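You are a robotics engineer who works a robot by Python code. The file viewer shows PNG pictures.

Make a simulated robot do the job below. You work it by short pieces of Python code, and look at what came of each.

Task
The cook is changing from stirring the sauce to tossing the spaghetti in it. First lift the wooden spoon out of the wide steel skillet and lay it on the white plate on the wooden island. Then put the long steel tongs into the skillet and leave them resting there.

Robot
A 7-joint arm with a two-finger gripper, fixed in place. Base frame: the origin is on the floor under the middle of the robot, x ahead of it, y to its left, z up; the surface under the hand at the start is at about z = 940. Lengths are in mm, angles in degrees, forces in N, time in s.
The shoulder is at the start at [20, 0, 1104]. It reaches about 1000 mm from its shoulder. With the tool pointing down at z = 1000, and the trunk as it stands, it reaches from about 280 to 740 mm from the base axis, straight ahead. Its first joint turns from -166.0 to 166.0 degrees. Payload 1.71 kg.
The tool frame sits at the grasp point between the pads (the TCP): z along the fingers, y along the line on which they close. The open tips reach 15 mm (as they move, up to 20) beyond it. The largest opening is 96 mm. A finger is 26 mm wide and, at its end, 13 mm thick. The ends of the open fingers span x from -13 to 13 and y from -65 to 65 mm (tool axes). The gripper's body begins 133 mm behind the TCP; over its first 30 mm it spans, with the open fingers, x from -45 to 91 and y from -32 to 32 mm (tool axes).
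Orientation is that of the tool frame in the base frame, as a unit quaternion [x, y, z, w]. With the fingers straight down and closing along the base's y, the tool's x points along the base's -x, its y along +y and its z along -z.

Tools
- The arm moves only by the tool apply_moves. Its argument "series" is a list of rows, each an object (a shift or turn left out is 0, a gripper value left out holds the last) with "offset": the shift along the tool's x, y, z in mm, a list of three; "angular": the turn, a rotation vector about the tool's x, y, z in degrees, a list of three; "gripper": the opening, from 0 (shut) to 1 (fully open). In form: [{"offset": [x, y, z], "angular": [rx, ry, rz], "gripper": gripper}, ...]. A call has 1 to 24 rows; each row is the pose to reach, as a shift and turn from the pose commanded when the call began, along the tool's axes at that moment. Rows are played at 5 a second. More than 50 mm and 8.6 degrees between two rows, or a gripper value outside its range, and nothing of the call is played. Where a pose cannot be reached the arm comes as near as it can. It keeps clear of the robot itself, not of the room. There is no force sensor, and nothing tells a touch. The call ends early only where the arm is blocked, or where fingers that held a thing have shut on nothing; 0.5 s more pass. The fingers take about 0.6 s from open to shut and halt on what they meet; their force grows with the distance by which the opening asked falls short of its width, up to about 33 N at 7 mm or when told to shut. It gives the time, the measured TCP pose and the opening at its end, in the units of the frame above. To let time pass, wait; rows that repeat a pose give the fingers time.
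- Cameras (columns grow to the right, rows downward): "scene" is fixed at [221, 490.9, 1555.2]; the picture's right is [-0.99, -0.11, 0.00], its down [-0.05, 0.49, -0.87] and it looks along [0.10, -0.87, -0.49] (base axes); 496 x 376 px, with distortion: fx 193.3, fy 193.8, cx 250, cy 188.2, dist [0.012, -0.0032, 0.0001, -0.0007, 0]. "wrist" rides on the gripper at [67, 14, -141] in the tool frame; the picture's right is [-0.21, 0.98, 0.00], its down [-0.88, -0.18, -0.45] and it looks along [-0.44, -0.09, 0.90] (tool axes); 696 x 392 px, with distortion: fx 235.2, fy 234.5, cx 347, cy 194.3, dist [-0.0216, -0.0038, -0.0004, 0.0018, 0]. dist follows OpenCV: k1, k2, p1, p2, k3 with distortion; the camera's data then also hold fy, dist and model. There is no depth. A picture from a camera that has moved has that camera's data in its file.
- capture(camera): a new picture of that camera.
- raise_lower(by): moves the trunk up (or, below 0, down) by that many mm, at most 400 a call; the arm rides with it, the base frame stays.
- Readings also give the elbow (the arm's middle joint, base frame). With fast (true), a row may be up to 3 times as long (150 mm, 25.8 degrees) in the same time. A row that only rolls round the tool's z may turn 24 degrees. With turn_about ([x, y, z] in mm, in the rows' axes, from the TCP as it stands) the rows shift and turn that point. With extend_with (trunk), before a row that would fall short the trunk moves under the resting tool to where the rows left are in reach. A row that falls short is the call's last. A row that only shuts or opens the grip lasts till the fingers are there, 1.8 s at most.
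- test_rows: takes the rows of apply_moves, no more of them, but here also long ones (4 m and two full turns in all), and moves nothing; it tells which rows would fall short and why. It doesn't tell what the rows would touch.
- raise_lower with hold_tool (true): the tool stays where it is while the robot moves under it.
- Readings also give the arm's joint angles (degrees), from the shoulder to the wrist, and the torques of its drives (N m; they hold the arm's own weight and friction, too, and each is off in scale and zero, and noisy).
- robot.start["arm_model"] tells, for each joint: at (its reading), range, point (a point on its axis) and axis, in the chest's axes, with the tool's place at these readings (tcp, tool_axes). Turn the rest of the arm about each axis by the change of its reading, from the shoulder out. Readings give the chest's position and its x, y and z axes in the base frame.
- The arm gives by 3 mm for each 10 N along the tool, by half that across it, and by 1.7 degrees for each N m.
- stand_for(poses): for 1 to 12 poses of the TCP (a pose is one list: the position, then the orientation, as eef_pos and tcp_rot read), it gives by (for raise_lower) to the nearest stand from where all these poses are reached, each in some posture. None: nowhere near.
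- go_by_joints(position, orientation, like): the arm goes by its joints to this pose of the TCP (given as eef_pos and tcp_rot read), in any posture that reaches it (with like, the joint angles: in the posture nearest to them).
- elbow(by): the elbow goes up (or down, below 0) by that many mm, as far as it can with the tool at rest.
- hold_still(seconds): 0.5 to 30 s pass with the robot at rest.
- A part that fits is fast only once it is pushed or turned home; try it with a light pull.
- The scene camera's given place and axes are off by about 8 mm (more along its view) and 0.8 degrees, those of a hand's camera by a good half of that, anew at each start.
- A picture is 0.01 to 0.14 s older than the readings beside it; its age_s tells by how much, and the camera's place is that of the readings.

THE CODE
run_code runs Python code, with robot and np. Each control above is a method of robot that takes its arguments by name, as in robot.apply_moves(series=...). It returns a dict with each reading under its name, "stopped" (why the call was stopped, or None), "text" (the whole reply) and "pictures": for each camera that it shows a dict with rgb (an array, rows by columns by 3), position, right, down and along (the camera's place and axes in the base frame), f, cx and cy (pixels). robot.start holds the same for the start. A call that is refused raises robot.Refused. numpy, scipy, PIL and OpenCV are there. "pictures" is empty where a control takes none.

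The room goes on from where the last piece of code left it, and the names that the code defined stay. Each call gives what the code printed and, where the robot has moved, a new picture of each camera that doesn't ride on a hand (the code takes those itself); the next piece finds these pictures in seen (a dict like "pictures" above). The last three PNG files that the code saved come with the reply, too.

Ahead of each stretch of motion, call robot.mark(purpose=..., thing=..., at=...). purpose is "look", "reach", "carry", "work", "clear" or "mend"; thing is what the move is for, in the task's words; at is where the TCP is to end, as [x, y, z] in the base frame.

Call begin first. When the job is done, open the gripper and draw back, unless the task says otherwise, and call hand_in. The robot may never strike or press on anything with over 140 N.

Request:
begin()

```text
The code runs in /workdir/runs/start0.
t: 0.0
eef_pos: [422.0, -305.2, 1363.9]
tcp_rot: [0.0, 1.0, 0.0, -0.002]
grip_width: 96.1
joint angles: [35.9, 22.2, -6.2, 45.1, 3.1, 112.1, -40.4]
joint torques: [0.1, -19.41, -0.29, -6.92, 0.0, 0.05, -0.11]
elbow: [171.1, -114.2, 1461.7]
trunk travel left (down, up): [-183.0, 203.0]
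chest position: [18.5, 1.5, 1102.9]
chest axes: [[0.9999, -0.0002, -0.0166], [0.0002, 1.0, 0.0], [0.0166, 0.0, 0.9999]]
at 0 s; pictures: scene
```

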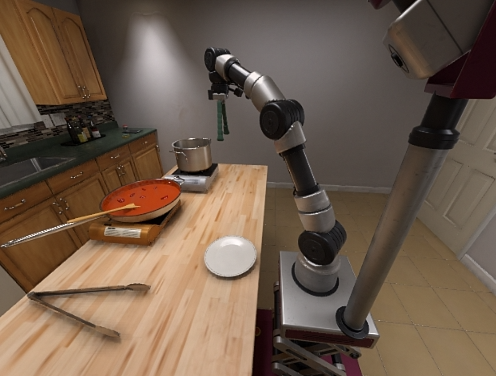

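```python
from PIL import Image
import cv2
print(robot.start.keys())
print(robot.start['arm_model'])
s=robot.capture(camera='scene'); w=robot.capture(camera='wrist')
S0=s['pictures']['scene']; W0=w['pictures']['wrist']
for P in (S0,W0): print({k:v for k,v in P.items() if k!='rgb'})
Image.fromarray(S0['rgb']).resize((1488,1128),Image.LANCZOS).save('s.png')
Image.fromarray(W0['rgb']).resize((1392,784),Image.LANCZOS).save('w.png')
```

```text
dict_keys(['stopped', 'text', 't', 'eef_pos', 'tcp_rot', 'grip_width', 'joint angles', 'joint torques', 'elbow', 'trunk travel left (down, up)', 'chest position', 'chest axes', 'pictures', 'arm_model'])
{'at': [35.87, 22.23, -6.18, 45.12, 3.14, 112.06, -40.37], 'range': [[-164.0, 164.0], [-84.0, 118.0], [-147.0, 147.0], [2.0, 147.0], [-164.0, 164.0], [-115.0, 115.0], [-172.0, 172.0]], 'point': [[4.5, 0.0, -168.9], [1.7, 0.0, 0.5], [36.8, -26.8, 112.9], [145.4, -113.4, 361.1], [209.5, -167.2, 439.4], [368.7, -304.9, 530.8], [370.9, -305.0, 460.8]], 'axis': [[0.0166, 0.0, -0.9999], [0.5859, 0.8103, 0.0097], [0.2912, -0.2217, 0.9306], [0.6639, 0.7473, -0.0297], [0.6935, -0.6003, 0.3983], [0.6475, 0.7618, 0.0206], [0.0322, -0.0004, -0.9995]], 'slides': [False, False, False, False, False, False, False], 'tcp': [376.9, -305.0, 273.9], 'tool_axes': [[-0.9995, 0.0002, -0.0322], [0.0002, 1.0, -0.0003], [0.0322, -0.0004, -0.9995]]}
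{'position': array([ 221. ,  490.9, 1555.2]), 'right': array([-0.994 , -0.1097,  0.    ]), 'down': array([-0.0539,  0.4885, -0.8709]), 'along': array([ 0.0956, -0.8656, -0.4915]), 'f': 193.3, 'cx': 250.0, 'cy': 188.2, 'fy': 193.8, 'dist': array([ 0.012 , -0.0032,  0.0001, -0.0007,  0.    ]), 'model': 'radial', 'age_s': 0.025}
{'position': array([ 354.5, -290.5, 1504.6]), 'right': array([ 2.070e-01,  9.784e-01, -6.000e-04]), 'down': array([ 0.877 , -0.1854,  0.4433]), 'along': array([ 0.4336, -0.0923, -0.8964]), 'f': 235.2, 'cx': 347.0, 'cy': 194.3, 'fy': 234.5, 'dist': array([-0.0216, -0.0038, -0.0004,  0.0018,  0.    ]), 'model': 'radial', 'age_s': 0.052}
at 0 s; pictures: s.png, w.png
```

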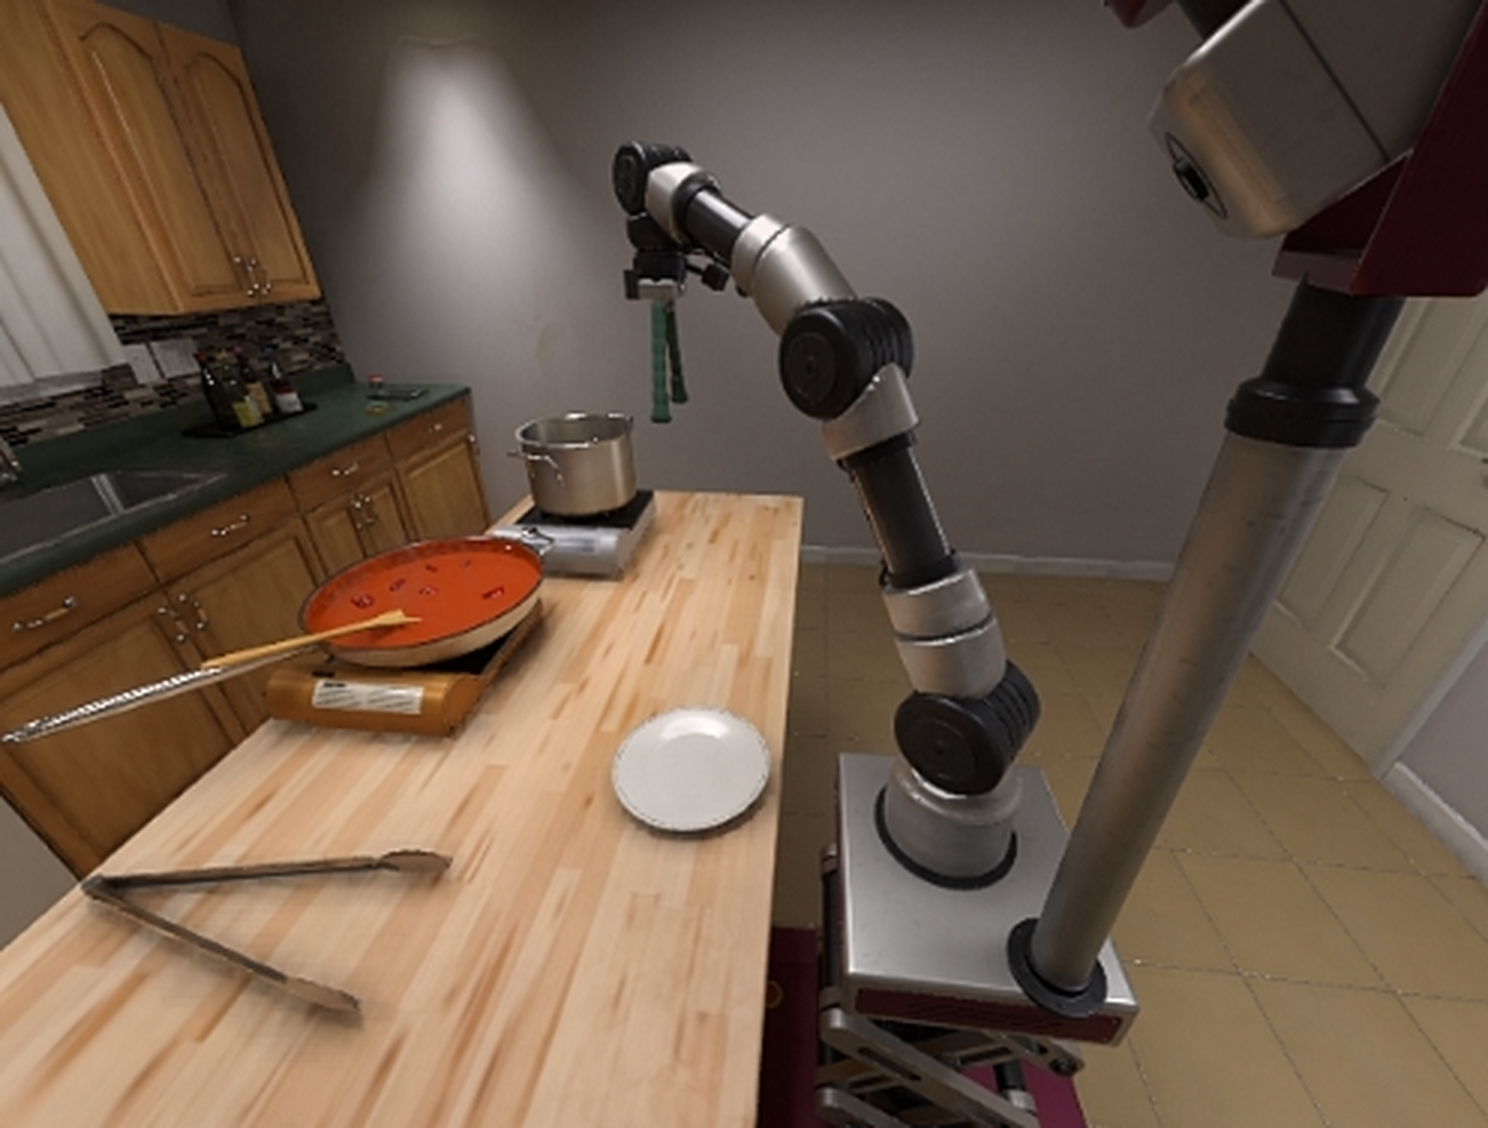

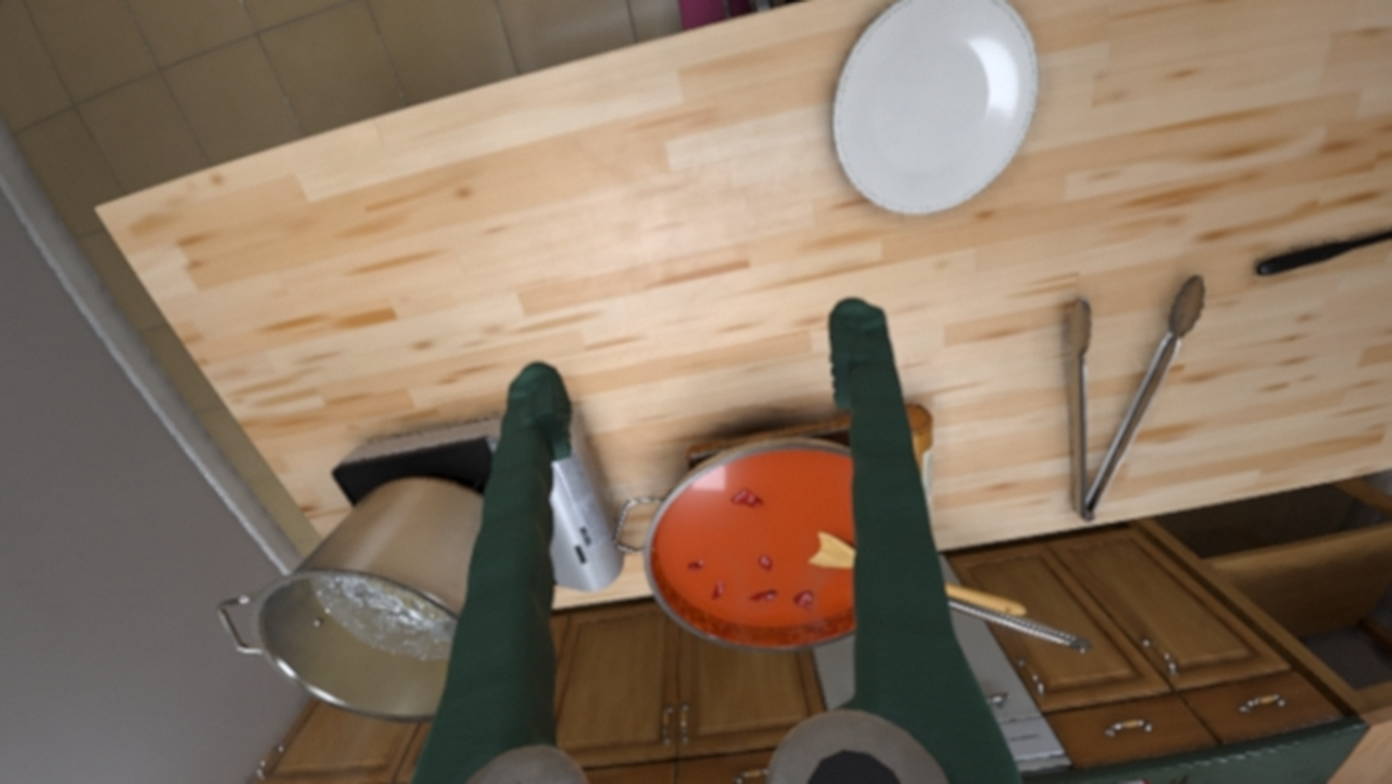

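```python
from scipy.spatial.transform import Rotation as Rot
from PIL import ImageDraw
def K(P): return np.array([[P['f'],0,P['cx']],[0,P['fy'],P['cy']],[0,0,1.]])
def RC(P): return np.array([P['right'],P['down'],P['along']]).T
def ray(P,u,v):
    x=cv2.undistortPoints(np.array([[[u,v]]],float),K(P),np.array(P['dist'],float))[0,0]
    d=RC(P)@np.array([x[0],x[1],1]); return np.array(P['position'],float),d/np.linalg.norm(d)
def onz(P,u,v,z):
    o,d=ray(P,u,v); return o+d*(z-o[2])/d[2]
def proj(P,X):
    X=np.atleast_2d(np.array(X,float)); c=(X-P['position'])@RC(P)
    return cv2.projectPoints(c,np.zeros(3),np.zeros(3),K(P),np.array(P['dist'],float))[0][:,0]
def tri(obs):
    A=np.zeros((3,3));b=np.zeros(3);rs=[ray(*o) for o in obs]
    for o,d in rs:
        M=np.eye(3)-np.outer(d,d);A+=M;b+=M@o
    X=np.linalg.solve(A,b)
    return X.round(1),[round(float(np.linalg.norm(np.cross(X-o,d))),1) for o,d in rs]
def crop(P,x0,y0,x1,y1,sc,name,step=10,pts=None):
    im=Image.fromarray(P['rgb'][y0:y1,x0:x1]).resize(((x1-x0)*sc,(y1-y0)*sc),Image.BICUBIC)
    d=ImageDraw.Draw(im)
    for x in range((x0//step+1)*step,x1,step):
        X=(x-x0+.5)*sc; d.line([X,0,X,8],fill='cyan'); d.text((X+2,8),str(x),fill='cyan')
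        for y in range((y0//step+1)*step,y1,step):
            Y=(y-y0+.5)*sc; d.ellipse([X-1,Y-1,X+1,Y+1],fill='cyan')
    for y in range((y0//step+1)*step,y1,step):
        Y=(y-y0+.5)*sc; d.line([0,Y,8,Y],fill='cyan'); d.text((10,Y-5),str(y),fill='cyan')
    if pts is not None:
        for u,v in proj(P,pts):
            X=(u-x0+.5)*sc;Y=(v-y0+.5)*sc; d.ellipse([X-2,Y-2,X+2,Y+2],fill='lime')
    im.save(name)
crop(S0,0,165,200,265,7,'a.png')
crop(W0,300,190,570,340,5,'b.png')
crop(S0,10,265,170,350,8,'c.png')
```

```text
at 0 s; pictures: a.png, b.png, c.png
```

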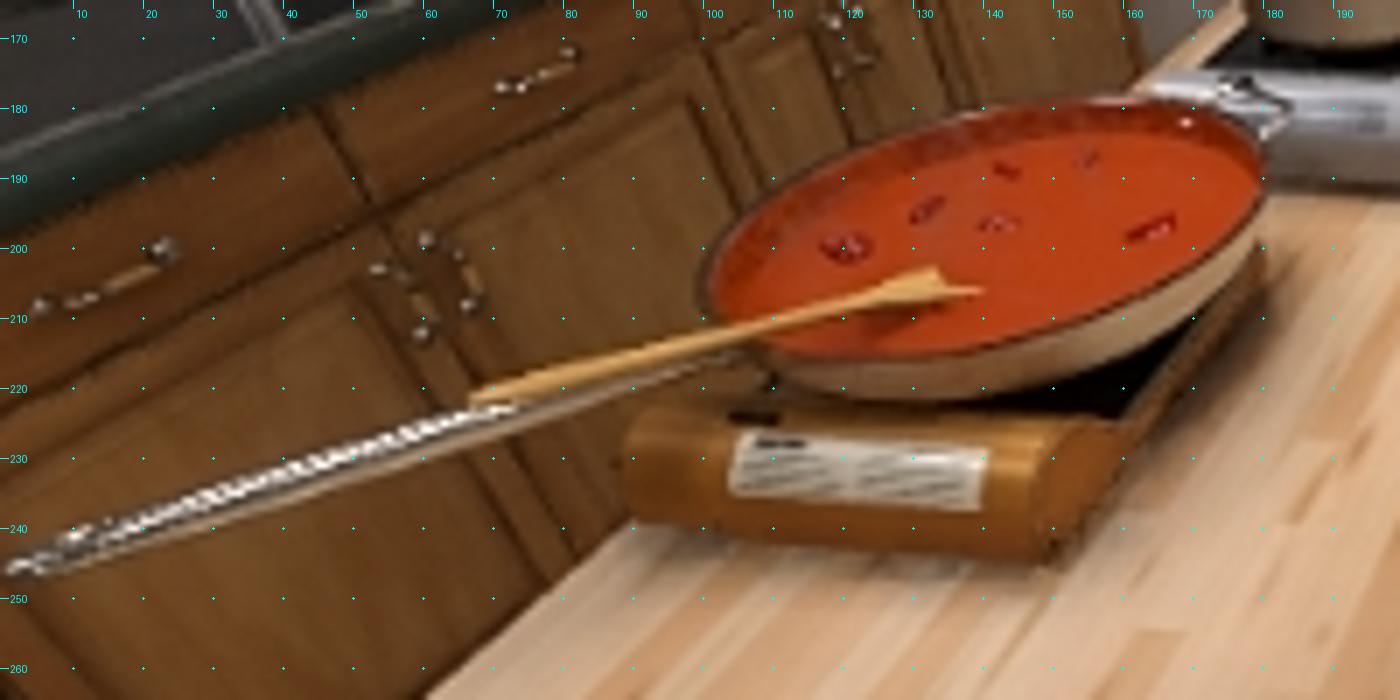

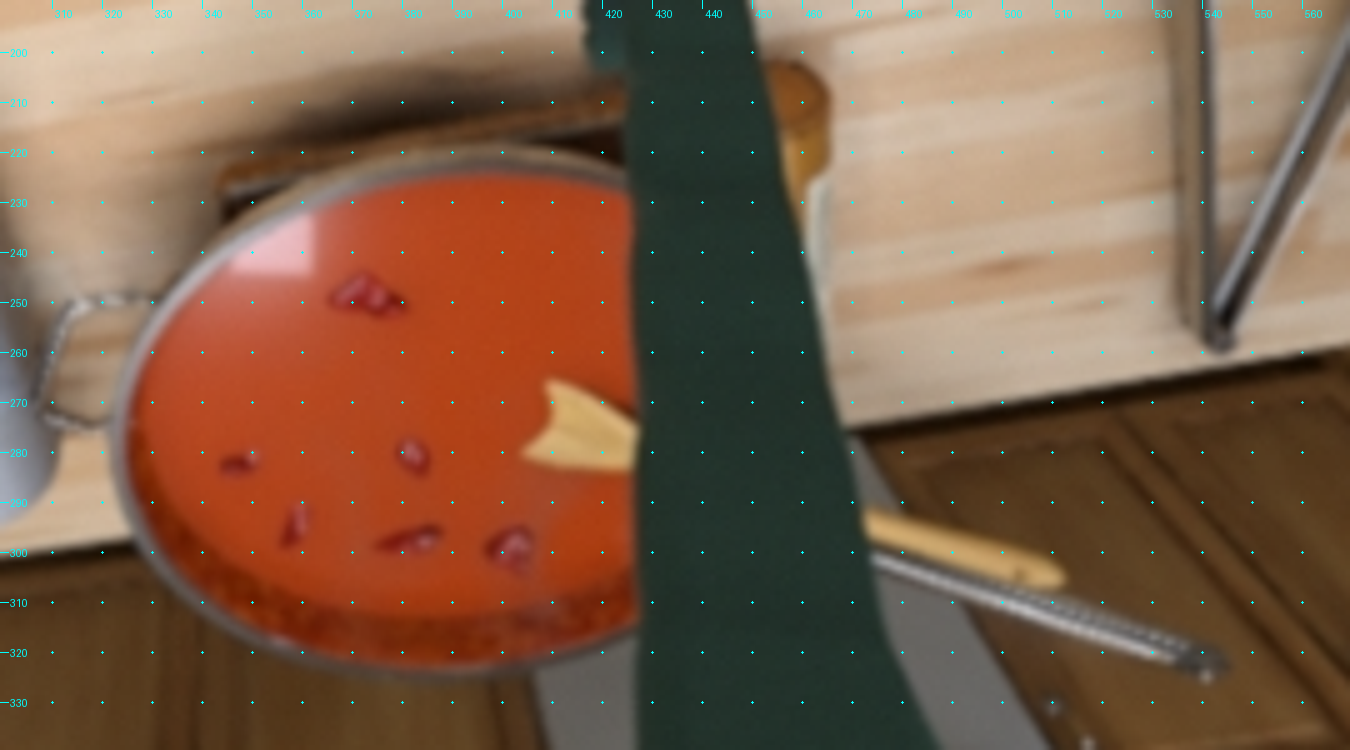

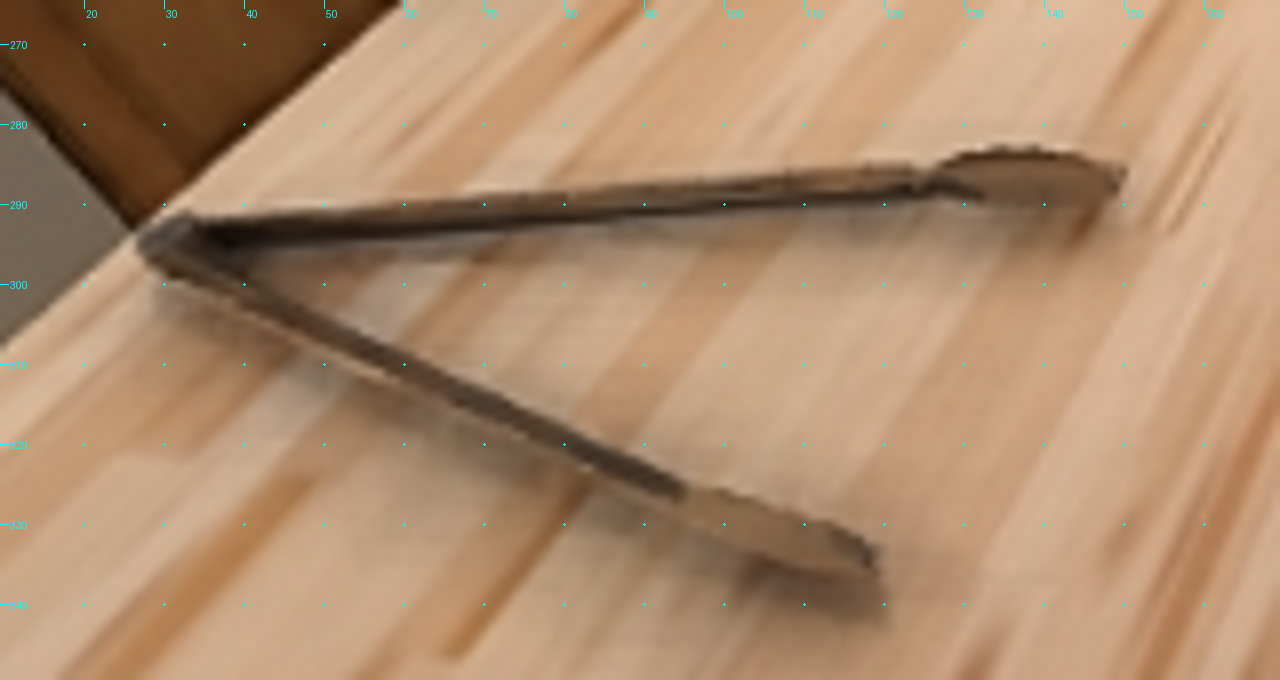

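```python
pairs={'spoon_end':((66.5,221.7),(512.5,305.5)),'sp_a':((139.7,206),(409,265.5)),'sp_b':((132.5,203),(404,280)),
'panh_end':((0.5,246),(545,323)),'t1':((164.3,197.5),(373,249)),'t2':((142,196.5),(382,281)),'t3':((120.5,200),(402,299.5)),'t4':((132,194.3),(382,297.5)),'t5':((143,189),(358.5,295)),'t6':((154.7,187.3),(347.5,282)),
'hinge':((28.5,294),(543.5,258.5)),'tipA':((150,286.5),(540,148.5)),'tipB':((119,335),(599,138)),'corner':((267.3,165.5),(47.5,103.5))}
for k,(a,b) in pairs.items(): print(k,tri([(S0,*a),(W0,*b)]))
crop(W0,500,100,696,280,6,'a.png')
crop(W0,400,0,540,120,7,'b.png')
crop(S0,190,225,275,290,10,'c.png')
```

```text
spoon_end (array([ 941.7,   11.8, 1104. ]), [1.0, 1.0])
sp_a (array([ 835.5, -220.7, 1019.6]), [0.1, 0.1])
sp_b (array([ 885. , -239.6, 1020.9]), [0.3, 0.3])
panh_end (array([1066.1,  125.4, 1086.7]), [1.1, 1.1])
t1 (array([ 757.3, -307.4, 1019.7]), [1.2, 1.2])
t2 (array([ 874.1, -300.6, 1021.9]), [0.8, 0.8])
t3 (array([ 957.6, -253.7, 1024.8]), [0.9, 0.9])
t4 (array([ 934.7, -309.9, 1026.1]), [1.3, 1.3])
t5 (array([ 915.7, -375.7, 1021.8]), [1.1, 1.1])
t6 (array([ 857.2, -395.9, 1024. ]), [0.2, 0.2])
hinge (array([958.3, 194.3, 958.8]), [0.9, 0.9])
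tipA (array([593.4, 129.6, 958.3]), [0.8, 0.8])
tipB (array([596.4, 269.1, 958.8]), [0.5, 0.5])
corner (array([  241.7, -1014. ,   926.8]), [0.2, 0.2])
at 0 s; pictures: a.png, b.png, c.png
```

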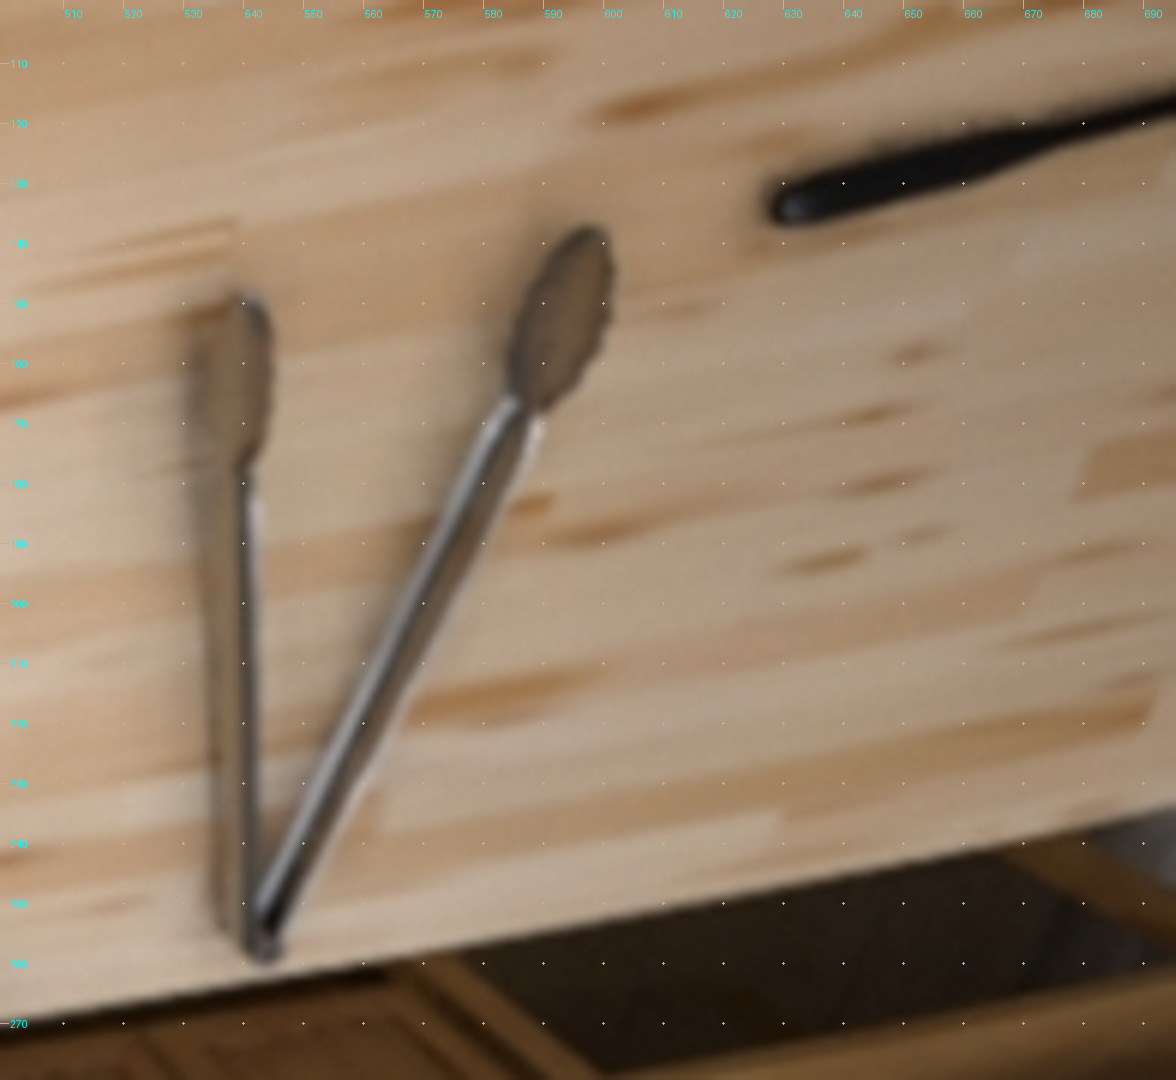

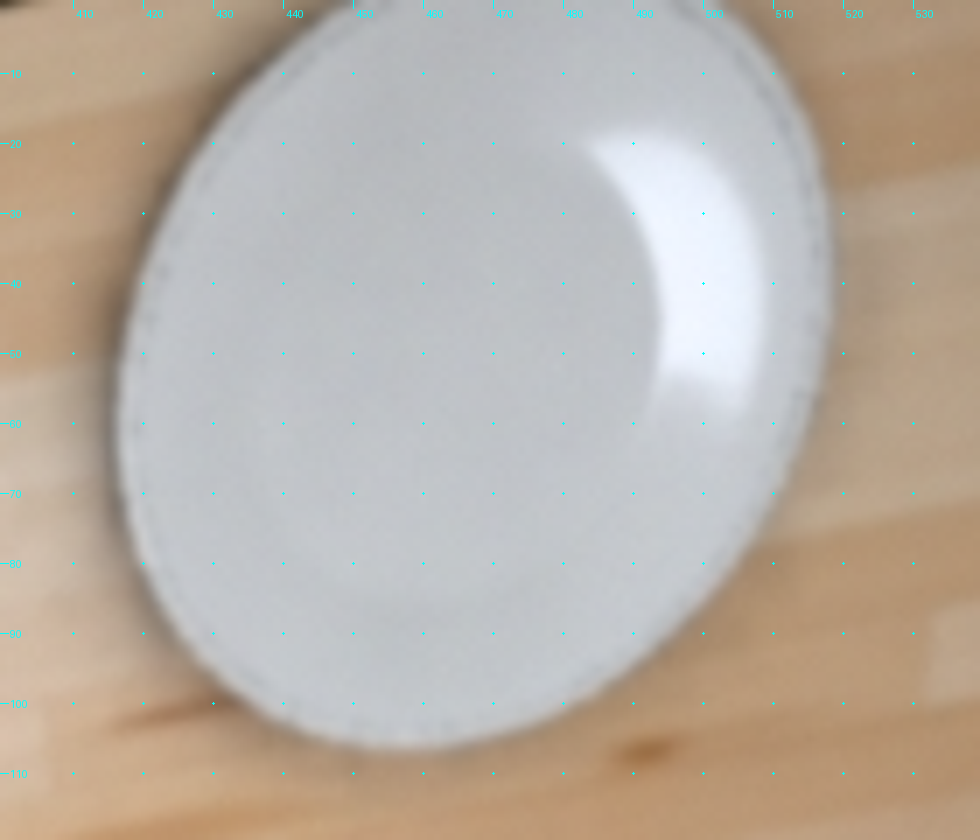

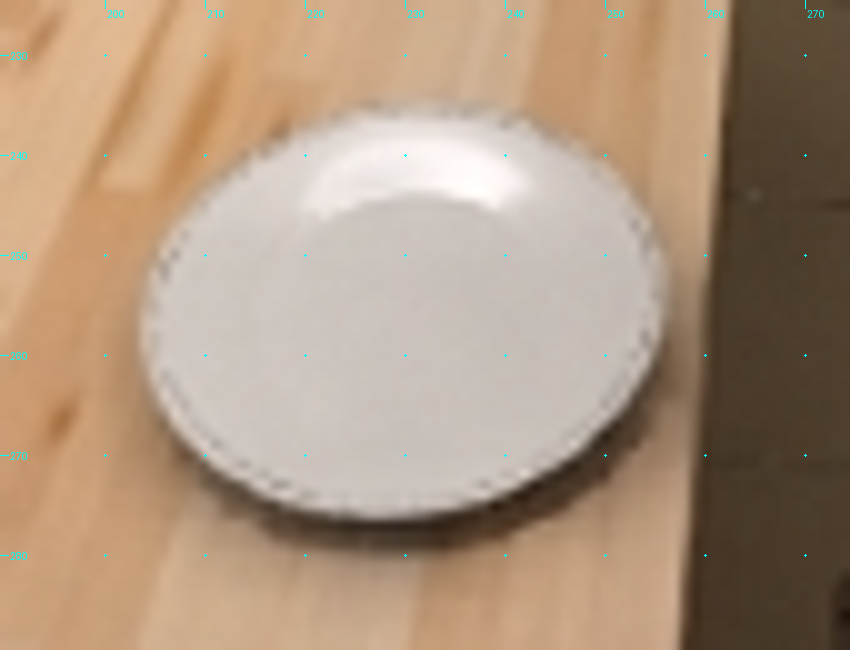

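```python
from scipy.optimize import least_squares
def fitcircle(views,p0):
    def res(p):
        r=[]
        for P,pts in views:
            t=np.linspace(0,2*np.pi,1500)
            C=proj(P,np.c_[p[0]+p[3]*np.cos(t),p[1]+p[3]*np.sin(t),np.full_like(t,p[2])])
            for q in pts:
                i=np.argmin(np.linalg.norm(C-q,axis=1)); i=min(max(i,1),1498)
                T=C[i+1]-C[i-1];T/=np.linalg.norm(T); e=np.array(q)-C[i]; r.append(T[0]*e[1]-T[1]*e[0])
        return r
    o=least_squares(res,p0,diff_step=1e-4); return o.x.round(1),np.round(o.fun,1)
plS=[(203.3,257),(210,243.5),(220,237),(232,234.5),(244,237),(253,244.5),(256.3,254),(250,266.5),(240,273.3),(228,276.5),(215,273.5),(207,267)]
plW=[(416.5,60),(420,38),(430,18),(448,0),(500,0),(512,13),(518.5,38),(515,60),(500,86.5),(480,101.5),(458,106.5),(440,101.5),(425,89)]
print(fitcircle([(S0,plS),(W0,plW)],[340,-40,960,100]))
pnS=[(100.3,205),(103,198),(110,191.3),(120,186),(140,180.5),(160,179),(172,181),(179,186.5),(180,192),(170,202.5),(160,208),(150,212),(140,214.5),(125,215.7),(112,214.5)]
pnW=[(323.5,278),(327,260),(340,242.5),(360,229),(380,223),(400,222),(420,224.5),(327,296),(340,310),(360,320),(385,324),(410,321),(425,316)]
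print(fitcircle([(S0,pnS),(W0,pnW)],[840,-290,1050,170]))
print('knot',tri([(S0,195.5,266.7),(W0,492,106.8)]))
print('black thing',onz(W0,628,133,950),onz(W0,695,117,950))
for u,v in [(0,307),(60,264),(90,240)]: print(onz(S0,u,v,940))
for u,v in [(252,375),(260,252)]: print(onz(S0,u,v,940))
print('pot',tri([(S0,171.5,146),(W0,215,358)]))
crop(S0,150,125,230,200,12,'a.png')
crop(W0,90,190,330,380,5,'b.png')
```

```text
(array([358.5, -42. , 952.4, 102.8]), array([ 0.6,  0.1,  0.2,  0.3,  0.1, -0.3,  0.1, -0.5, -0.3,  0.5,  0.2,
        0.2, -0.1,  0.2,  0.5,  1. , -0.9, -0.4,  0. ,  0.2,  0.7,  0.4,
       -0.2, -1.2, -0.5]))
(array([ 841. , -275. , 1054.3,  179.6]), array([-0.9, -0.2,  0.4,  0.3, -0.6, -1.1, -1.2, -1.7, -0.4, -0.3, -0.1,
        0.1,  0.1, -0.5, -0.8, -0.8, -0.2,  0.2,  1. ,  0.8,  0.1,  0.2,
        0.7,  0.3,  0.2,  0.3,  0.4,  0.6]))
knot (array([479.3,  22.8, 936.1]), [0.8, 0.8])
black thing [601.05328199 348.74923256 950.        ] [592.0774184 519.5318935 950.       ]
[1024.86126879  230.97536882  940.        ]
[993.80597626  67.59256908 940.        ]
[984.7980215  -59.45572153 940.        ]
[236.45626175 305.04234891 940.        ]
[241.91624046 -71.18427824 940.        ]
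pot (array([ 913.6, -762.2, 1152.5]), [7.1, 7.1])
at 0 s; pictures: a.png, b.png
```

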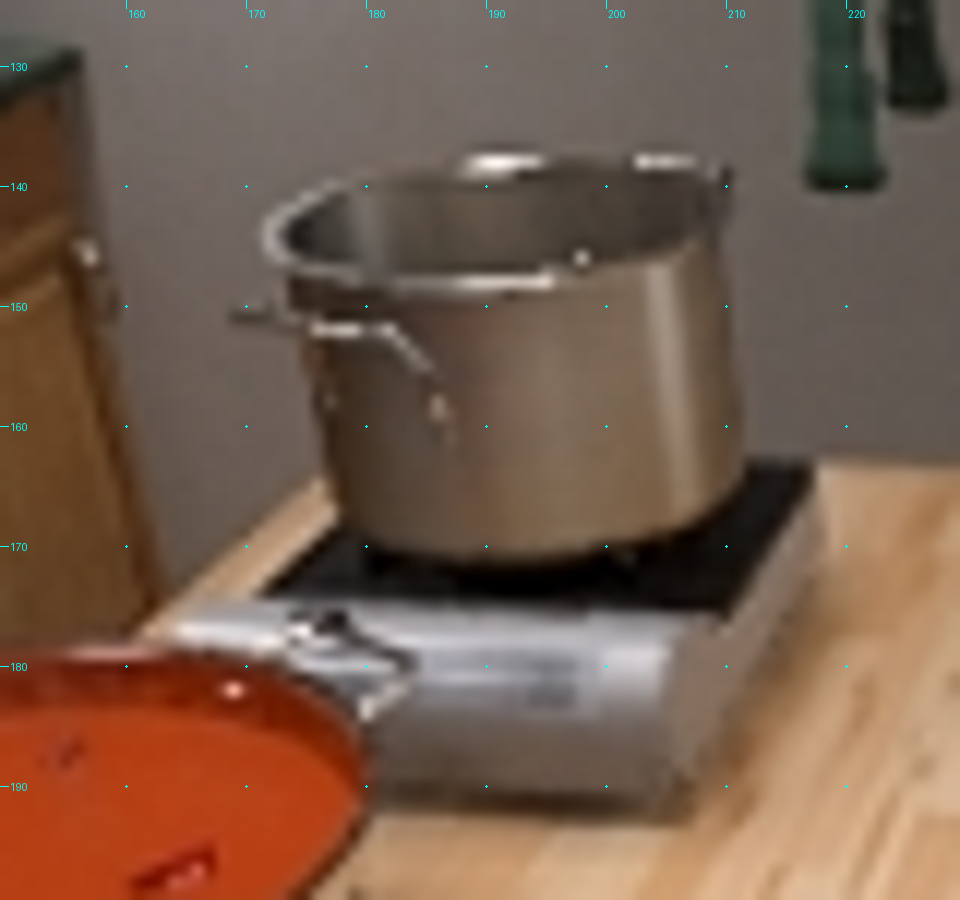

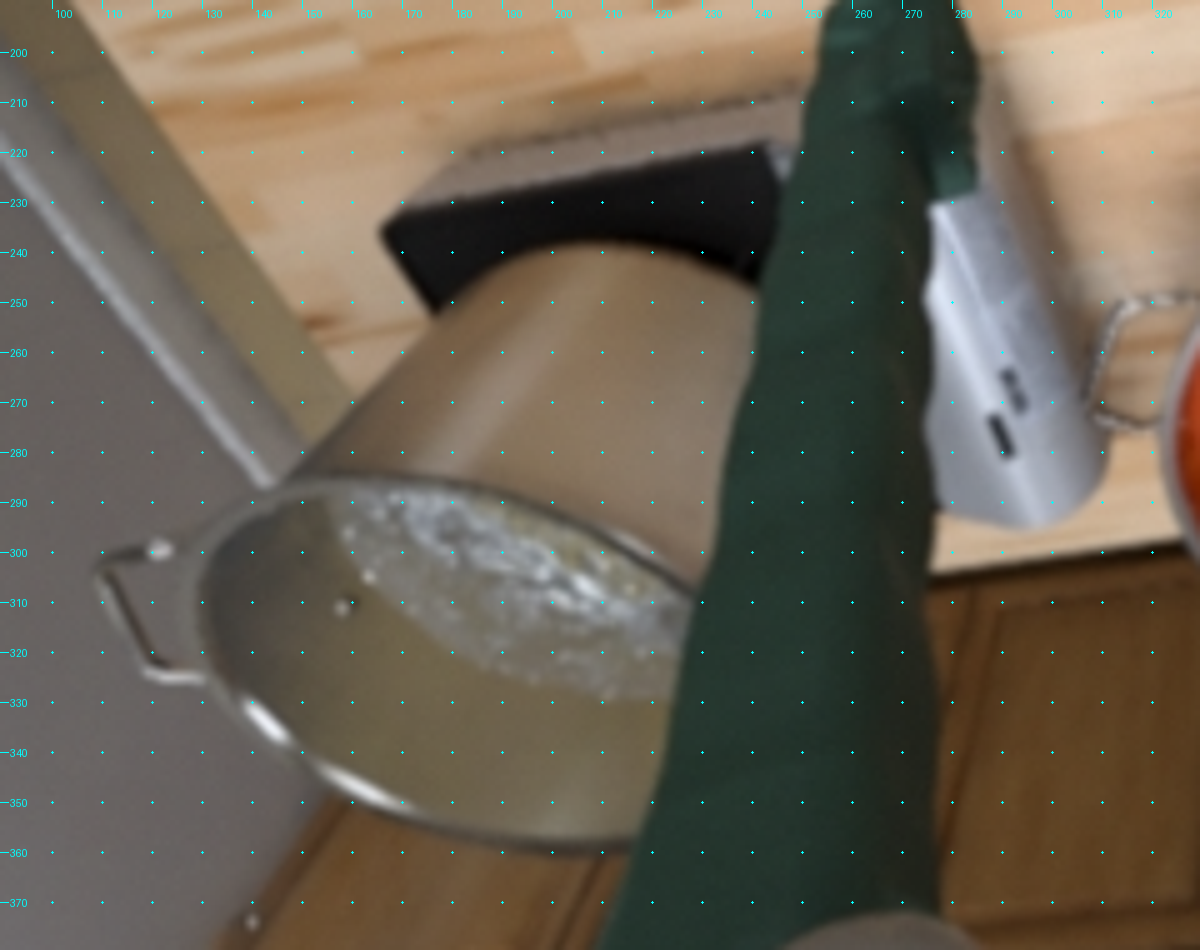

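```python
AM=robot.start['arm_model']; q0=np.array(AM['at']); AX=np.array(AM['axis']); AX/=np.linalg.norm(AX,axis=1)[:,None]; PT=np.array(AM['point']); RG=np.array(AM['range'])
CP=np.array(robot.start['chest position']); CR=np.array(robot.start['chest axes']).T
def fk(q,dz=0):
    R=np.eye(3);t=np.zeros(3);pts=[]
    for i in range(7):
        pts.append(R@PT[i]+t)
        Ri=Rot.from_rotvec(AX[i]*np.radians(q[i]-q0[i])).as_matrix()
        t=R@(PT[i]-Ri@PT[i])+t; R=R@Ri
    p=R@np.array(AM['tcp'])+t; T=R@np.array(AM['tool_axes']).T
    o=CP+[0,0,dz]
    return CR@p+o,CR@T,np.array(pts)@CR.T+o
print(fk(q0)[0],fk(q0)[1].round(3))
for j4 in (2,10,20,30,40):
    P=fk([0,80,0,j4,0,40,0])[2]; print(j4,np.linalg.norm(P[5]-P[1]))
def ik(p,R,qs,dz=0):
    qs=np.array(qs,float)
    def res(q):
        a,B,_=fk(q,dz); return np.r_[a-p,Rot.from_matrix(B@R.T).as_rotvec()*300,0.01*(q-qs),0.02*q[2]]
    o=least_squares(res,np.clip(qs,RG[:,0]+.1,RG[:,1]-.1),bounds=(RG[:,0],RG[:,1])); return o.x.round(0),round(float(np.linalg.norm(o.fun[:6])),1)
def unit(v): v=np.array(v,float); return v/np.linalg.norm(v)
def Rspoon(a,t,sgn=-1):
    a=unit(a); side=unit(np.cross(a,[0,0,1])); dn=np.cross(a,side)
    z=np.cos(np.radians(t))*dn+np.sin(np.radians(t))*side; x=sgn*a
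    return np.c_[x,np.cross(z,x),z]
def Rtong(az,t,flip=True):
    az,t=np.radians([az,t]); h=np.array([np.cos(az),np.sin(az),0]); z=np.sin(t)*h+[0,0,-np.cos(t)]; x=np.cos(t)*h+[0,0,np.sin(t)]
    if not flip: x=-x
    return np.c_[x,np.cross(z,x),z]
def adir(az,el=0):
    az,el=np.radians([az,el]); return np.array([np.cos(az)*np.cos(el),np.sin(az)*np.cos(el),np.sin(el)])
def pose(p,R): return [float(v) for v in p]+[float(v) for v in Rot.from_matrix(R).as_quat()]
a=unit([82,242,84]); g=np.array([941.7,11.8,1104])-80*a
for t in (35,40,45,50):
  for sg in(-1,1):
    R=Rspoon(a,t,sg); p=g-6*R[:,2]
    print('spoon',t,sg,ik(p,R,[0,60,0,30,0,40,80*sg]),ik(p,R,[0,60,0,30,0,40,80*sg],130),robot.stand_for(poses=[pose(p,R)])['text'])
for t in (40,45):
  for fl in (True,False):
    R=Rtong(0,t,fl);p=[780,197,962]
    print('tong pick',t,fl,ik(p,R,[0,60,0,30,0,40,-150*fl]))
    for az in (-18,-37,-50):
        R=Rtong(az,t+9,fl); p=np.array([841,-275,1049])-110*adir(-18.5)+185*adir(az)
        print('   place',az,p.round(),ik(p,R,[20,60,0,30,0,40,-150*fl]),ik(p,R,[20,60,0,30,0,40,-150*fl],130),robot.stand_for(poses=[pose(p,R)])['text'])
print(onz(S0,150,245,940),onz(S0,181,205,940))
```

```text
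[ 399.84805 -303.57538 1370.51607] [[-1.     0.     0.016]
 [ 0.     1.    -0.   ]
 [-0.016 -0.    -1.   ]]
2 741.2397208287983
10 743.9272074110019
20 742.2287025899017
30 734.9247352951545
40 722.0722051804631
spoon 35 -1 (array([  6.,  71.,  -0.,  12.,   8.,  58., -73.]), 11.4) (array([  6.,  74.,   2.,  26.,   9.,  42., -76.]), 0.0) by: None
spoon 35 1 (array([  6.,  71.,  -1.,  12.,   9.,  58., 107.]), 11.3) (array([  6.,  74.,   1.,  26.,  10.,  42., 103.]), 0.0) by: None
spoon 40 -1 (array([  5.,  65.,   1.,  25.,   6.,  46., -72.]), 0.0) (array([  6.,  68.,   1.,  41.,   8.,  28., -76.]), 0.0) by: None
spoon 40 1 (array([  5.,  65.,  -0.,  25.,   7.,  46., 107.]), 0.0) (array([  5.,  68.,  -0.,  41.,  11.,  28., 102.]), 0.0) by: None
spoon 45 -1 (array([  5.,  59.,  -0.,  41.,   5.,  32., -71.]), 0.0) (array([  5.,  66.,   1.,  49.,   7.,  17., -74.]), 0.0) by: 100.0
spoon 45 1 (array([  4.,  59.,  -2.,  41.,   7.,  32., 108.]), 0.0) (array([  4.,  66.,  -2.,  49.,  12.,  17., 103.]), 0.0) by: 100.0
spoon 50 -1 (array([  3.,  56.,  -2.,  50.,   3.,  22., -68.]), 0.0) (array([  3.,  64.,  -2.,  56.,   6.,   8., -71.]), 0.0) by: 100.0
spoon 50 1 (array([  2.,  56.,  -4.,  50.,   7.,  22., 109.]), 0.0) (array([  2.,  64.,  -4.,  56.,  14.,   8., 102.]), 0.0) by: 100.0
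tong pick 40 True (array([ -23.,   50.,   -9.,   77.,  -21.,   16., -142.]), 0.0)
   place -18 [ 913. -297. 1049.] (array([  24.,   79.,   64.,   13.,  -69.,   46., -172.]), 9.9) (array([  23.,   87.,   46.,   13.,  -53.,   35., -172.]), 2.9) by: None
   place -37 [ 884. -351. 1049.] (array([  18.,   76.,   -5.,   12.,  -15.,   45., -155.]), 10.1) (array([  18.,   86.,   -4.,   12.,  -19.,   37., -149.]), 3.2) by: None
   place -50 [ 856. -382. 1049.] (array([  18.,   76.,   -7.,   12.,  -23.,   50., -139.]), 10.6) (array([  18.,   86.,   -7.,   12.,  -27.,   43., -132.]), 3.9) by: None
tong pick 40 False (array([-26.,  51., -14.,  77., -10.,  15.,  30.]), 0.0)
   place -18 [ 913. -297. 1049.] (array([19., 76., -0., 12.,  1., 42., -1.]), 9.9) (array([19., 86., -0., 12.,  1., 33., -1.]), 2.9) by: None
   place -37 [ 884. -351. 1049.] (array([ 18.,  76.,  -5.,  12., -14.,  45.,  25.]), 10.1) (array([ 18.,  86.,  -5.,  12., -17.,  37.,  31.]), 3.2) by: None
   place -50 [ 856. -382. 1049.] (array([ 18.,  76.,  -8.,  12., -22.,  50.,  41.]), 10.6) (array([ 18.,  86.,  -8.,  12., -27.,  43.,  48.]), 3.8) by: None
tong pick 45 True (array([ -30.,   51.,  -19.,   82.,  -16.,    7., -142.]), 0.0)
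   place -18 [ 913. -297. 1049.] (array([  23.,   72.,   22.,   25.,  -27.,   31., -172.]), 0.0) (array([  21.,   79.,   10.,   31.,  -18.,   17., -172.]), 0.0) by: None
   place -37 [ 884. -351. 1049.] (array([  17.,   72.,   -5.,   23.,  -21.,   35., -148.]), 0.0) (array([  16.,   79.,   -9.,   30.,  -27.,   23., -136.]), 0.0) by: None
   place -50 [ 856. -382. 1049.] (array([  17.,   74.,   -7.,   18.,  -30.,   44., -132.]), 0.0) (array([  15.,   80.,  -11.,   27.,  -37.,   32., -118.]), 0.0) by: None
tong pick 45 False (array([-31.,  51., -22.,  82.,  -1.,   7.,  25.]), 0.0)
   place -18 [ 913. -297. 1049.] (array([19., 71.,  0., 25.,  1., 30., -1.]), 0.0) (array([19., 78.,  1., 31.,  1., 17., -2.]), 0.0) by: None
   place -37 [ 884. -351. 1049.] (array([ 17.,  72.,  -7.,  23., -19.,  35.,  32.]), 0.0) (array([ 15.,  79., -12.,  30., -22.,  22.,  42.]), 0.0) by: None
   place -50 [ 856. -382. 1049.] (array([ 16.,  74.,  -8.,  18., -29.,  44.,  47.]), 0.0) (array([ 15.,  80., -13.,  27., -34.,  32.,  61.]), 0.0) by: None
[709.0926049  -59.17903751 940.        ] [ 703.89711298 -360.3085439   940.        ]
at 0 s; pictures: scene
```

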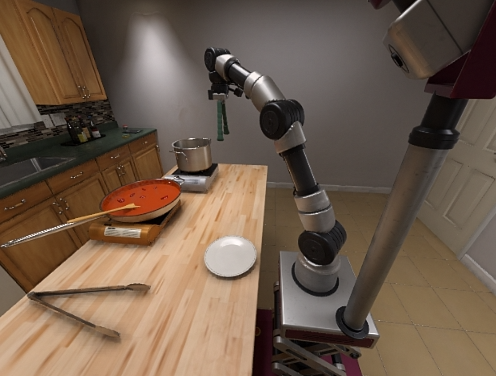

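```python
print(robot.start['text']); print(s['text']); print(CP,CR)
for x,z in ((422,1363.9),(399.8,1370.5)): print(proj(S0,[[x,-305+55,z-15],[x,-305-55,z-15]]))
cur_p=np.array(robot.start['eef_pos']); cur_R=Rot.from_quat(robot.start['tcp_rot']).as_matrix()
def row(p,R,g=None,p0=None,R0=None):
    p0=cur_p if p0 is None else p0; R0=cur_R if R0 is None else R0
    r={'offset':[float(v) for v in R0.T@(np.array(p)-p0)],'angular':[float(v) for v in np.degrees(Rot.from_matrix(R0.T@R).as_rotvec())]}
    if g is not None: r['gripper']=float(g)
    return r
for t in (35,40,45):
    R=Rspoon(a,t,-1); p=g-6*R[:,2]
    print(t,robot.test_rows(series=[row(p-100*R[:,2],R),row(p,R)])['text'])
for t in (50,55,60,65):
  for fl in (True,False):
    R=Rtong(-37,t,fl); p=np.array([841,-275,1049])-110*adir(-18.5)+185*adir(-37)
    print(t,fl,robot.test_rows(series=[row(p-100*R[:,2],R),row(p,R)])['text'],robot.stand_for(poses=[pose(p,R)])['text'])
```

```text
t: 0.0
eef_pos: [422.0, -305.2, 1363.9]
tcp_rot: [0.0, 1.0, 0.0, -0.002]
grip_width: 96.1
joint angles: [35.9, 22.2, -6.2, 45.1, 3.1, 112.1, -40.4]
joint torques: [0.1, -19.41, -0.29, -6.92, 0.0, 0.05, -0.11]
elbow: [171.1, -114.2, 1461.7]
trunk travel left (down, up): [-183.0, 203.0]
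chest position: [18.5, 1.5, 1102.9]
chest axes: [[0.9999, -0.0002, -0.0166], [0.0002, 1.0, 0.0], [0.0166, 0.0, 0.9999]]
taken
[  18.5    1.5 1102.9] [[ 9.999e-01  2.000e-04  1.660e-02]
 [-2.000e-04  1.000e+00  0.000e+00]
 [-1.660e-02  0.000e+00  9.999e-01]]
[[219.88448567 139.02797261]
 [225.95023309 132.32312836]]
[[225.31836257 137.51619331]
 [230.81408383 130.93724746]]
35 would fall short: row 2 (row 2: the arm is stretched; short by 32.0 mm and 0.0 degrees; the last pose is in reach with the trunk moved by 100.0 mm; with extend_with the robot looks for a place from which the rows are in reach)
40 every row is in reach
45 every row is in reach
50 True would fall short: row 2 (row 2: the arm is stretched; short by 12.0 mm and 0.0 degrees; the last pose is in reach with the trunk moved by 100.0 mm; with extend_with the robot looks for a place from which the rows are in reach) by: None
50 False would fall short: row 2 (row 2: the arm is stretched; short by 12.0 mm and 0.0 degrees; the last pose is in reach with the trunk moved by 100.0 mm; with extend_with the robot looks for a place from which the rows are in reach) by: None
55 True every row is in reach by: None
55 False every row is in reach by: None
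60 True every row is in reach by: None
60 False every row is in reach by: None
65 True every row is in reach by: None
65 False every row is in reach by: None
at 0 s; pictures: scene
```

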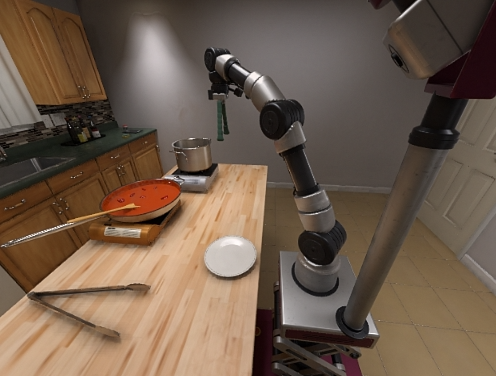

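```python
PL=np.array([358.5,-42,955])
for az in (30,50,70,90):
  for t in (0,20,30,42):
    aa=adir(az,6); R=Rspoon(aa,t,-1); p=PL+165*aa-6*R[:,2]
    print(az,t,p.round(),ik(p,R,[-20,20,0,130,0,20,-60]),ik(p,R,[-20,20,0,130,0,20,-60],100),robot.test_rows(series=[row(p+[0,0,100],R),row(p,R)])['text'][:150])
```

```text
30 0 [500.  40. 978.] (array([ -7.,  24.,  -4., 113.,   7.,  38., -33.]), 0.0) (array([ -6.,  35.,  -4., 116.,  12.,  24., -38.]), 0.0) every row is in reach
30 20 [499.  42. 978.] (array([-25.,  23., -13., 120., -27.,  29.,   7.]), 0.0) (array([-37.,  38., -29., 123.,  -4.,  12., -10.]), 0.0) every row is in reach
30 30 [499.  42. 977.] (array([-31.,  24., -14., 122., -48.,  31.,  31.]), 0.0) (array([-53.,  46., -43., 124.,   2.,   9.,  -8.]), 0.0) every row is in reach
30 42 [498.  43. 977.] (array([-34.,  28., -11., 124., -66.,  41.,  54.]), 0.0) (array([-67.,  58., -54., 124.,   8.,   9.,  -3.]), 0.0) every row is in reach
50 0 [464.  83. 978.] (array([-10.,  21.,  -2., 118.,   8.,  36., -48.]), 0.0) (array([ -9.,  33.,  -0., 122.,  12.,  22., -52.]), 0.0) every row is in reach
50 20 [462.  85. 978.] (array([-29.,  18., -12., 129., -30.,  21.,  -4.]), 0.0) (array([-41.,  34., -27., 132.,  10.,   2., -39.]), 0.0) every row is in reach
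50 30 [461.  85. 977.] (array([-33.,  18.,  -9., 133., -65.,  24.,  35.]), 0.0) (array([-52.,  38., -34., 135.,  47.,  -8., -68.]), 0.0) every row is in reach
50 42 [461.  86. 977.] (array([-32.,  21.,  -1., 136., -89.,  37.,  65.]), 0.0) (array([-38.,  38.,  -7., 137.,  69., -36., -86.]), 0.0) every row is in reach
70 0 [414. 112. 978.] (array([-12.,  17.,   0., 125.,   9.,  35., -65.]), 0.0) (array([-10.,  30.,   3., 128.,  10.,  19., -67.]), 0.0) every row is in reach
70 20 [412. 112. 978.] (array([-30.,  12., -10., 138., -30.,  13., -19.]), 0.0) (array([-33.,  28., -13., 141.,  19.,  -8., -66.]), 0.0) every row is in reach
70 30 [412. 113. 977.] (array([-25.,  12.,   2., 144., -92.,  18.,  47.]), 0.0) (array([-35.,  30.,  -9., 146.,  34., -25., -75.]), 0.0) every row is in reach
70 42 [411. 113. 977.] (array([ -20.,   16.,   16.,  147., -108.,   37.,   70.]), 11.2) (array([-27.,  36.,   9., 147.,  51., -47., -84.]), 15.7) would fall short: row 2 (row 2: joint 4 at its end (1 is at the shoulder); short by 45.0 mm and 0.0 degrees; the last pose is in reach with the trunk 
90 0 [358. 121. 978.] (array([-14.,  13.,   2., 132.,  10.,  34., -83.]), 0.0) (array([ -9.,  27.,   8., 136.,   8.,  15., -82.]), 0.0) every row is in reach
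90 20 [356. 122. 978.] (array([-22.,   6.,  -2., 147., -13.,   7., -55.]), 1.0) (array([-15.,  25.,   7., 147.,  24., -12., -93.]), 19.0) would fall short: row 2 (row 2: joint 4 at its end (1 is at the shoulder); short by 6.0 mm and 0.0 degrees; the last pose is in reach with the trunk m
90 30 [356. 122. 977.] (array([-72.,   9., -50., 147.,  -8.,   2., -57.]), 33.0) (array([  -4.,   30.,   25.,  147.,   47.,  -27., -112.]), 49.5) would fall short: row 2 (row 2: joint 4 at its end (1 is at the shoulder); short by 87.0 mm and 0.0 degrees; the last pose is in reach with the trunk 
90 42 [354. 122. 977.] (array([  -1.,   10.,   34.,  147.,   77.,  -24., -135.]), 69.2) (array([  -5.,   39.,   35.,  147.,   52.,  -51., -110.]), 80.6) would fall short: row 1, 2 (row 1: joint 4 at its end (1 is at the shoulder); short by 73.0 mm and 13.0 degrees; no clear posture reaches the last pos
at 0 s; pictures: scene
```

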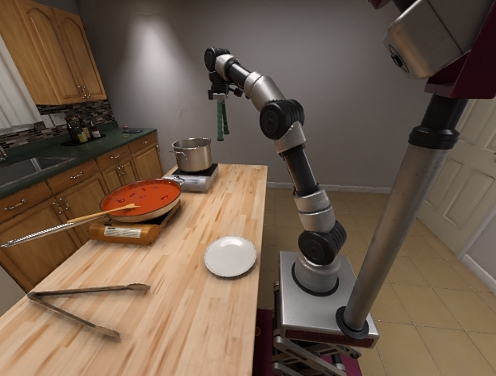

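```python
from scipy.spatial.transform import Slerp
from scipy.ndimage import gaussian_filter1d
cur_g=1.0
def plan(wps,v=42,w=7.2,smooth=0.8,ease=2):
    # wps: list of (p,R,g); blended path, sampled into rows
    Ps=[cur_p]+[np.array(x[0],float) for x in wps]; Rs=[cur_R]+[x[1] for x in wps]; Gs=[cur_g]
    for x in wps: Gs.append(Gs[-1] if len(x)<3 or x[2] is None else x[2])
    L=[0]
    for i in range(1,len(Ps)):
        L.append(L[-1]+max(np.linalg.norm(Ps[i]-Ps[i-1])/v,np.degrees(Rot.from_matrix(Rs[i-1].T@Rs[i]).magnitude())/w,1e-3))
    N=800; s=np.linspace(0,L[-1],N)
    P=np.array([np.interp(s,L,np.array(Ps)[:,k]) for k in range(3)]).T
    Q=Slerp(L,Rot.from_matrix(np.array(Rs)))(s).as_quat()
    for i in range(1,N):
        if Q[i]@Q[i-1]<0: Q[i]*=-1
    X=np.c_[P,Q]
    if len(wps)>1 and smooth:
        Xe=np.r_[2*X[0]-X[:0:-1],X,2*X[-1]-X[-2::-1]]
        X=gaussian_filter1d(Xe,smooth*N/L[-1],axis=0)[N-1:2*N-1]
    n=int(np.ceil(L[-1]+ease)); sp=np.array([min(1,(i+1)/(ease+1),(n-i)/(ease+1)) for i in range(n)])
    ss=np.cumsum(sp)/sp.sum()*L[-1]; out=[]
    for u in ss:
        x=np.array([np.interp(u,s,X[:,k]) for k in range(7)])
        out.append((x[:3],Rot.from_quat(x[3:]).as_matrix(),float(np.clip(np.interp(u,L,Gs),0,1))))
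    out[-1]=(Ps[-1],Rs[-1],Gs[-1])
    return out
def test(path): return robot.test_rows(series=[row(*x) for x in path[:24]])['text']
def play(path,**kw):
    global cur_p,cur_R,cur_g,last
    for i in range(0,len(path),24):
        seg=path[i:i+24]
        last=robot.apply_moves(series=[row(*x) for x in seg],**kw)
        cur_p,cur_R,cur_g=np.array(seg[-1][0],float),seg[-1][1],seg[-1][2]
        e=np.array(last['eef_pos'])-cur_p; er=np.degrees((Rot.from_quat(last['tcp_rot'])*Rot.from_matrix(cur_R).inv()).as_rotvec())
        print(last['text']); print('stopped',last['stopped'],'err',e.round(1),er.round(1))
        if last['stopped'] or np.linalg.norm(e)>10: raise RuntimeError('off path')
def snap():
    return robot.capture(camera='scene')['pictures']['scene'],robot.capture(camera='wrist')['pictures']['wrist']
def show(P,name,sc=2): Image.fromarray(P['rgb']).resize((P['rgb'].shape[1]*sc,P['rgb'].shape[0]*sc),Image.LANCZOS).save(name)
R=Rspoon(a,42,-1); pre=g-120*R[:,2]
path=plan([(pre,R,0.6)])
print(len(path),test(path))
robot.mark(purpose='reach',thing='wooden spoon',at=[float(v) for v in g])
play(path)
S1,W1=snap(); show(W1,'w.png'); show(S1,'s.png',3)
```

```text
15 every row is in reach
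t: 4.3
eef_pos: [832.6, -62.1, 1168.2]
tcp_rot: [-0.489, 0.783, -0.201, 0.327]
grip_width: 57.8
joint angles: [12.9, 37.6, 12.9, 66.4, -6.4, 30.7, -65.9]
joint torques: [0.99, -27.65, 2.23, -8.61, 0.01, -0.99, -0.11]
elbow: [288.7, -54.2, 1400.1]
joints allow a turn about the tool's z of: [270.0, -130.0]
trunk travel left (down, up): [-183.0, 203.0]
chest position: [18.6, 1.6, 1102.9]
chest axes: [[0.9999, -0.0002, -0.0166], [0.0002, 1.0, -0.0001], [0.0166, 0.0001, 0.9999]]
stopped None err [ 0.3 -1.3  4.5] [ 0.2 -0.1 -0.2]
at 4 s; pictures: scene, w.png, s.png
```

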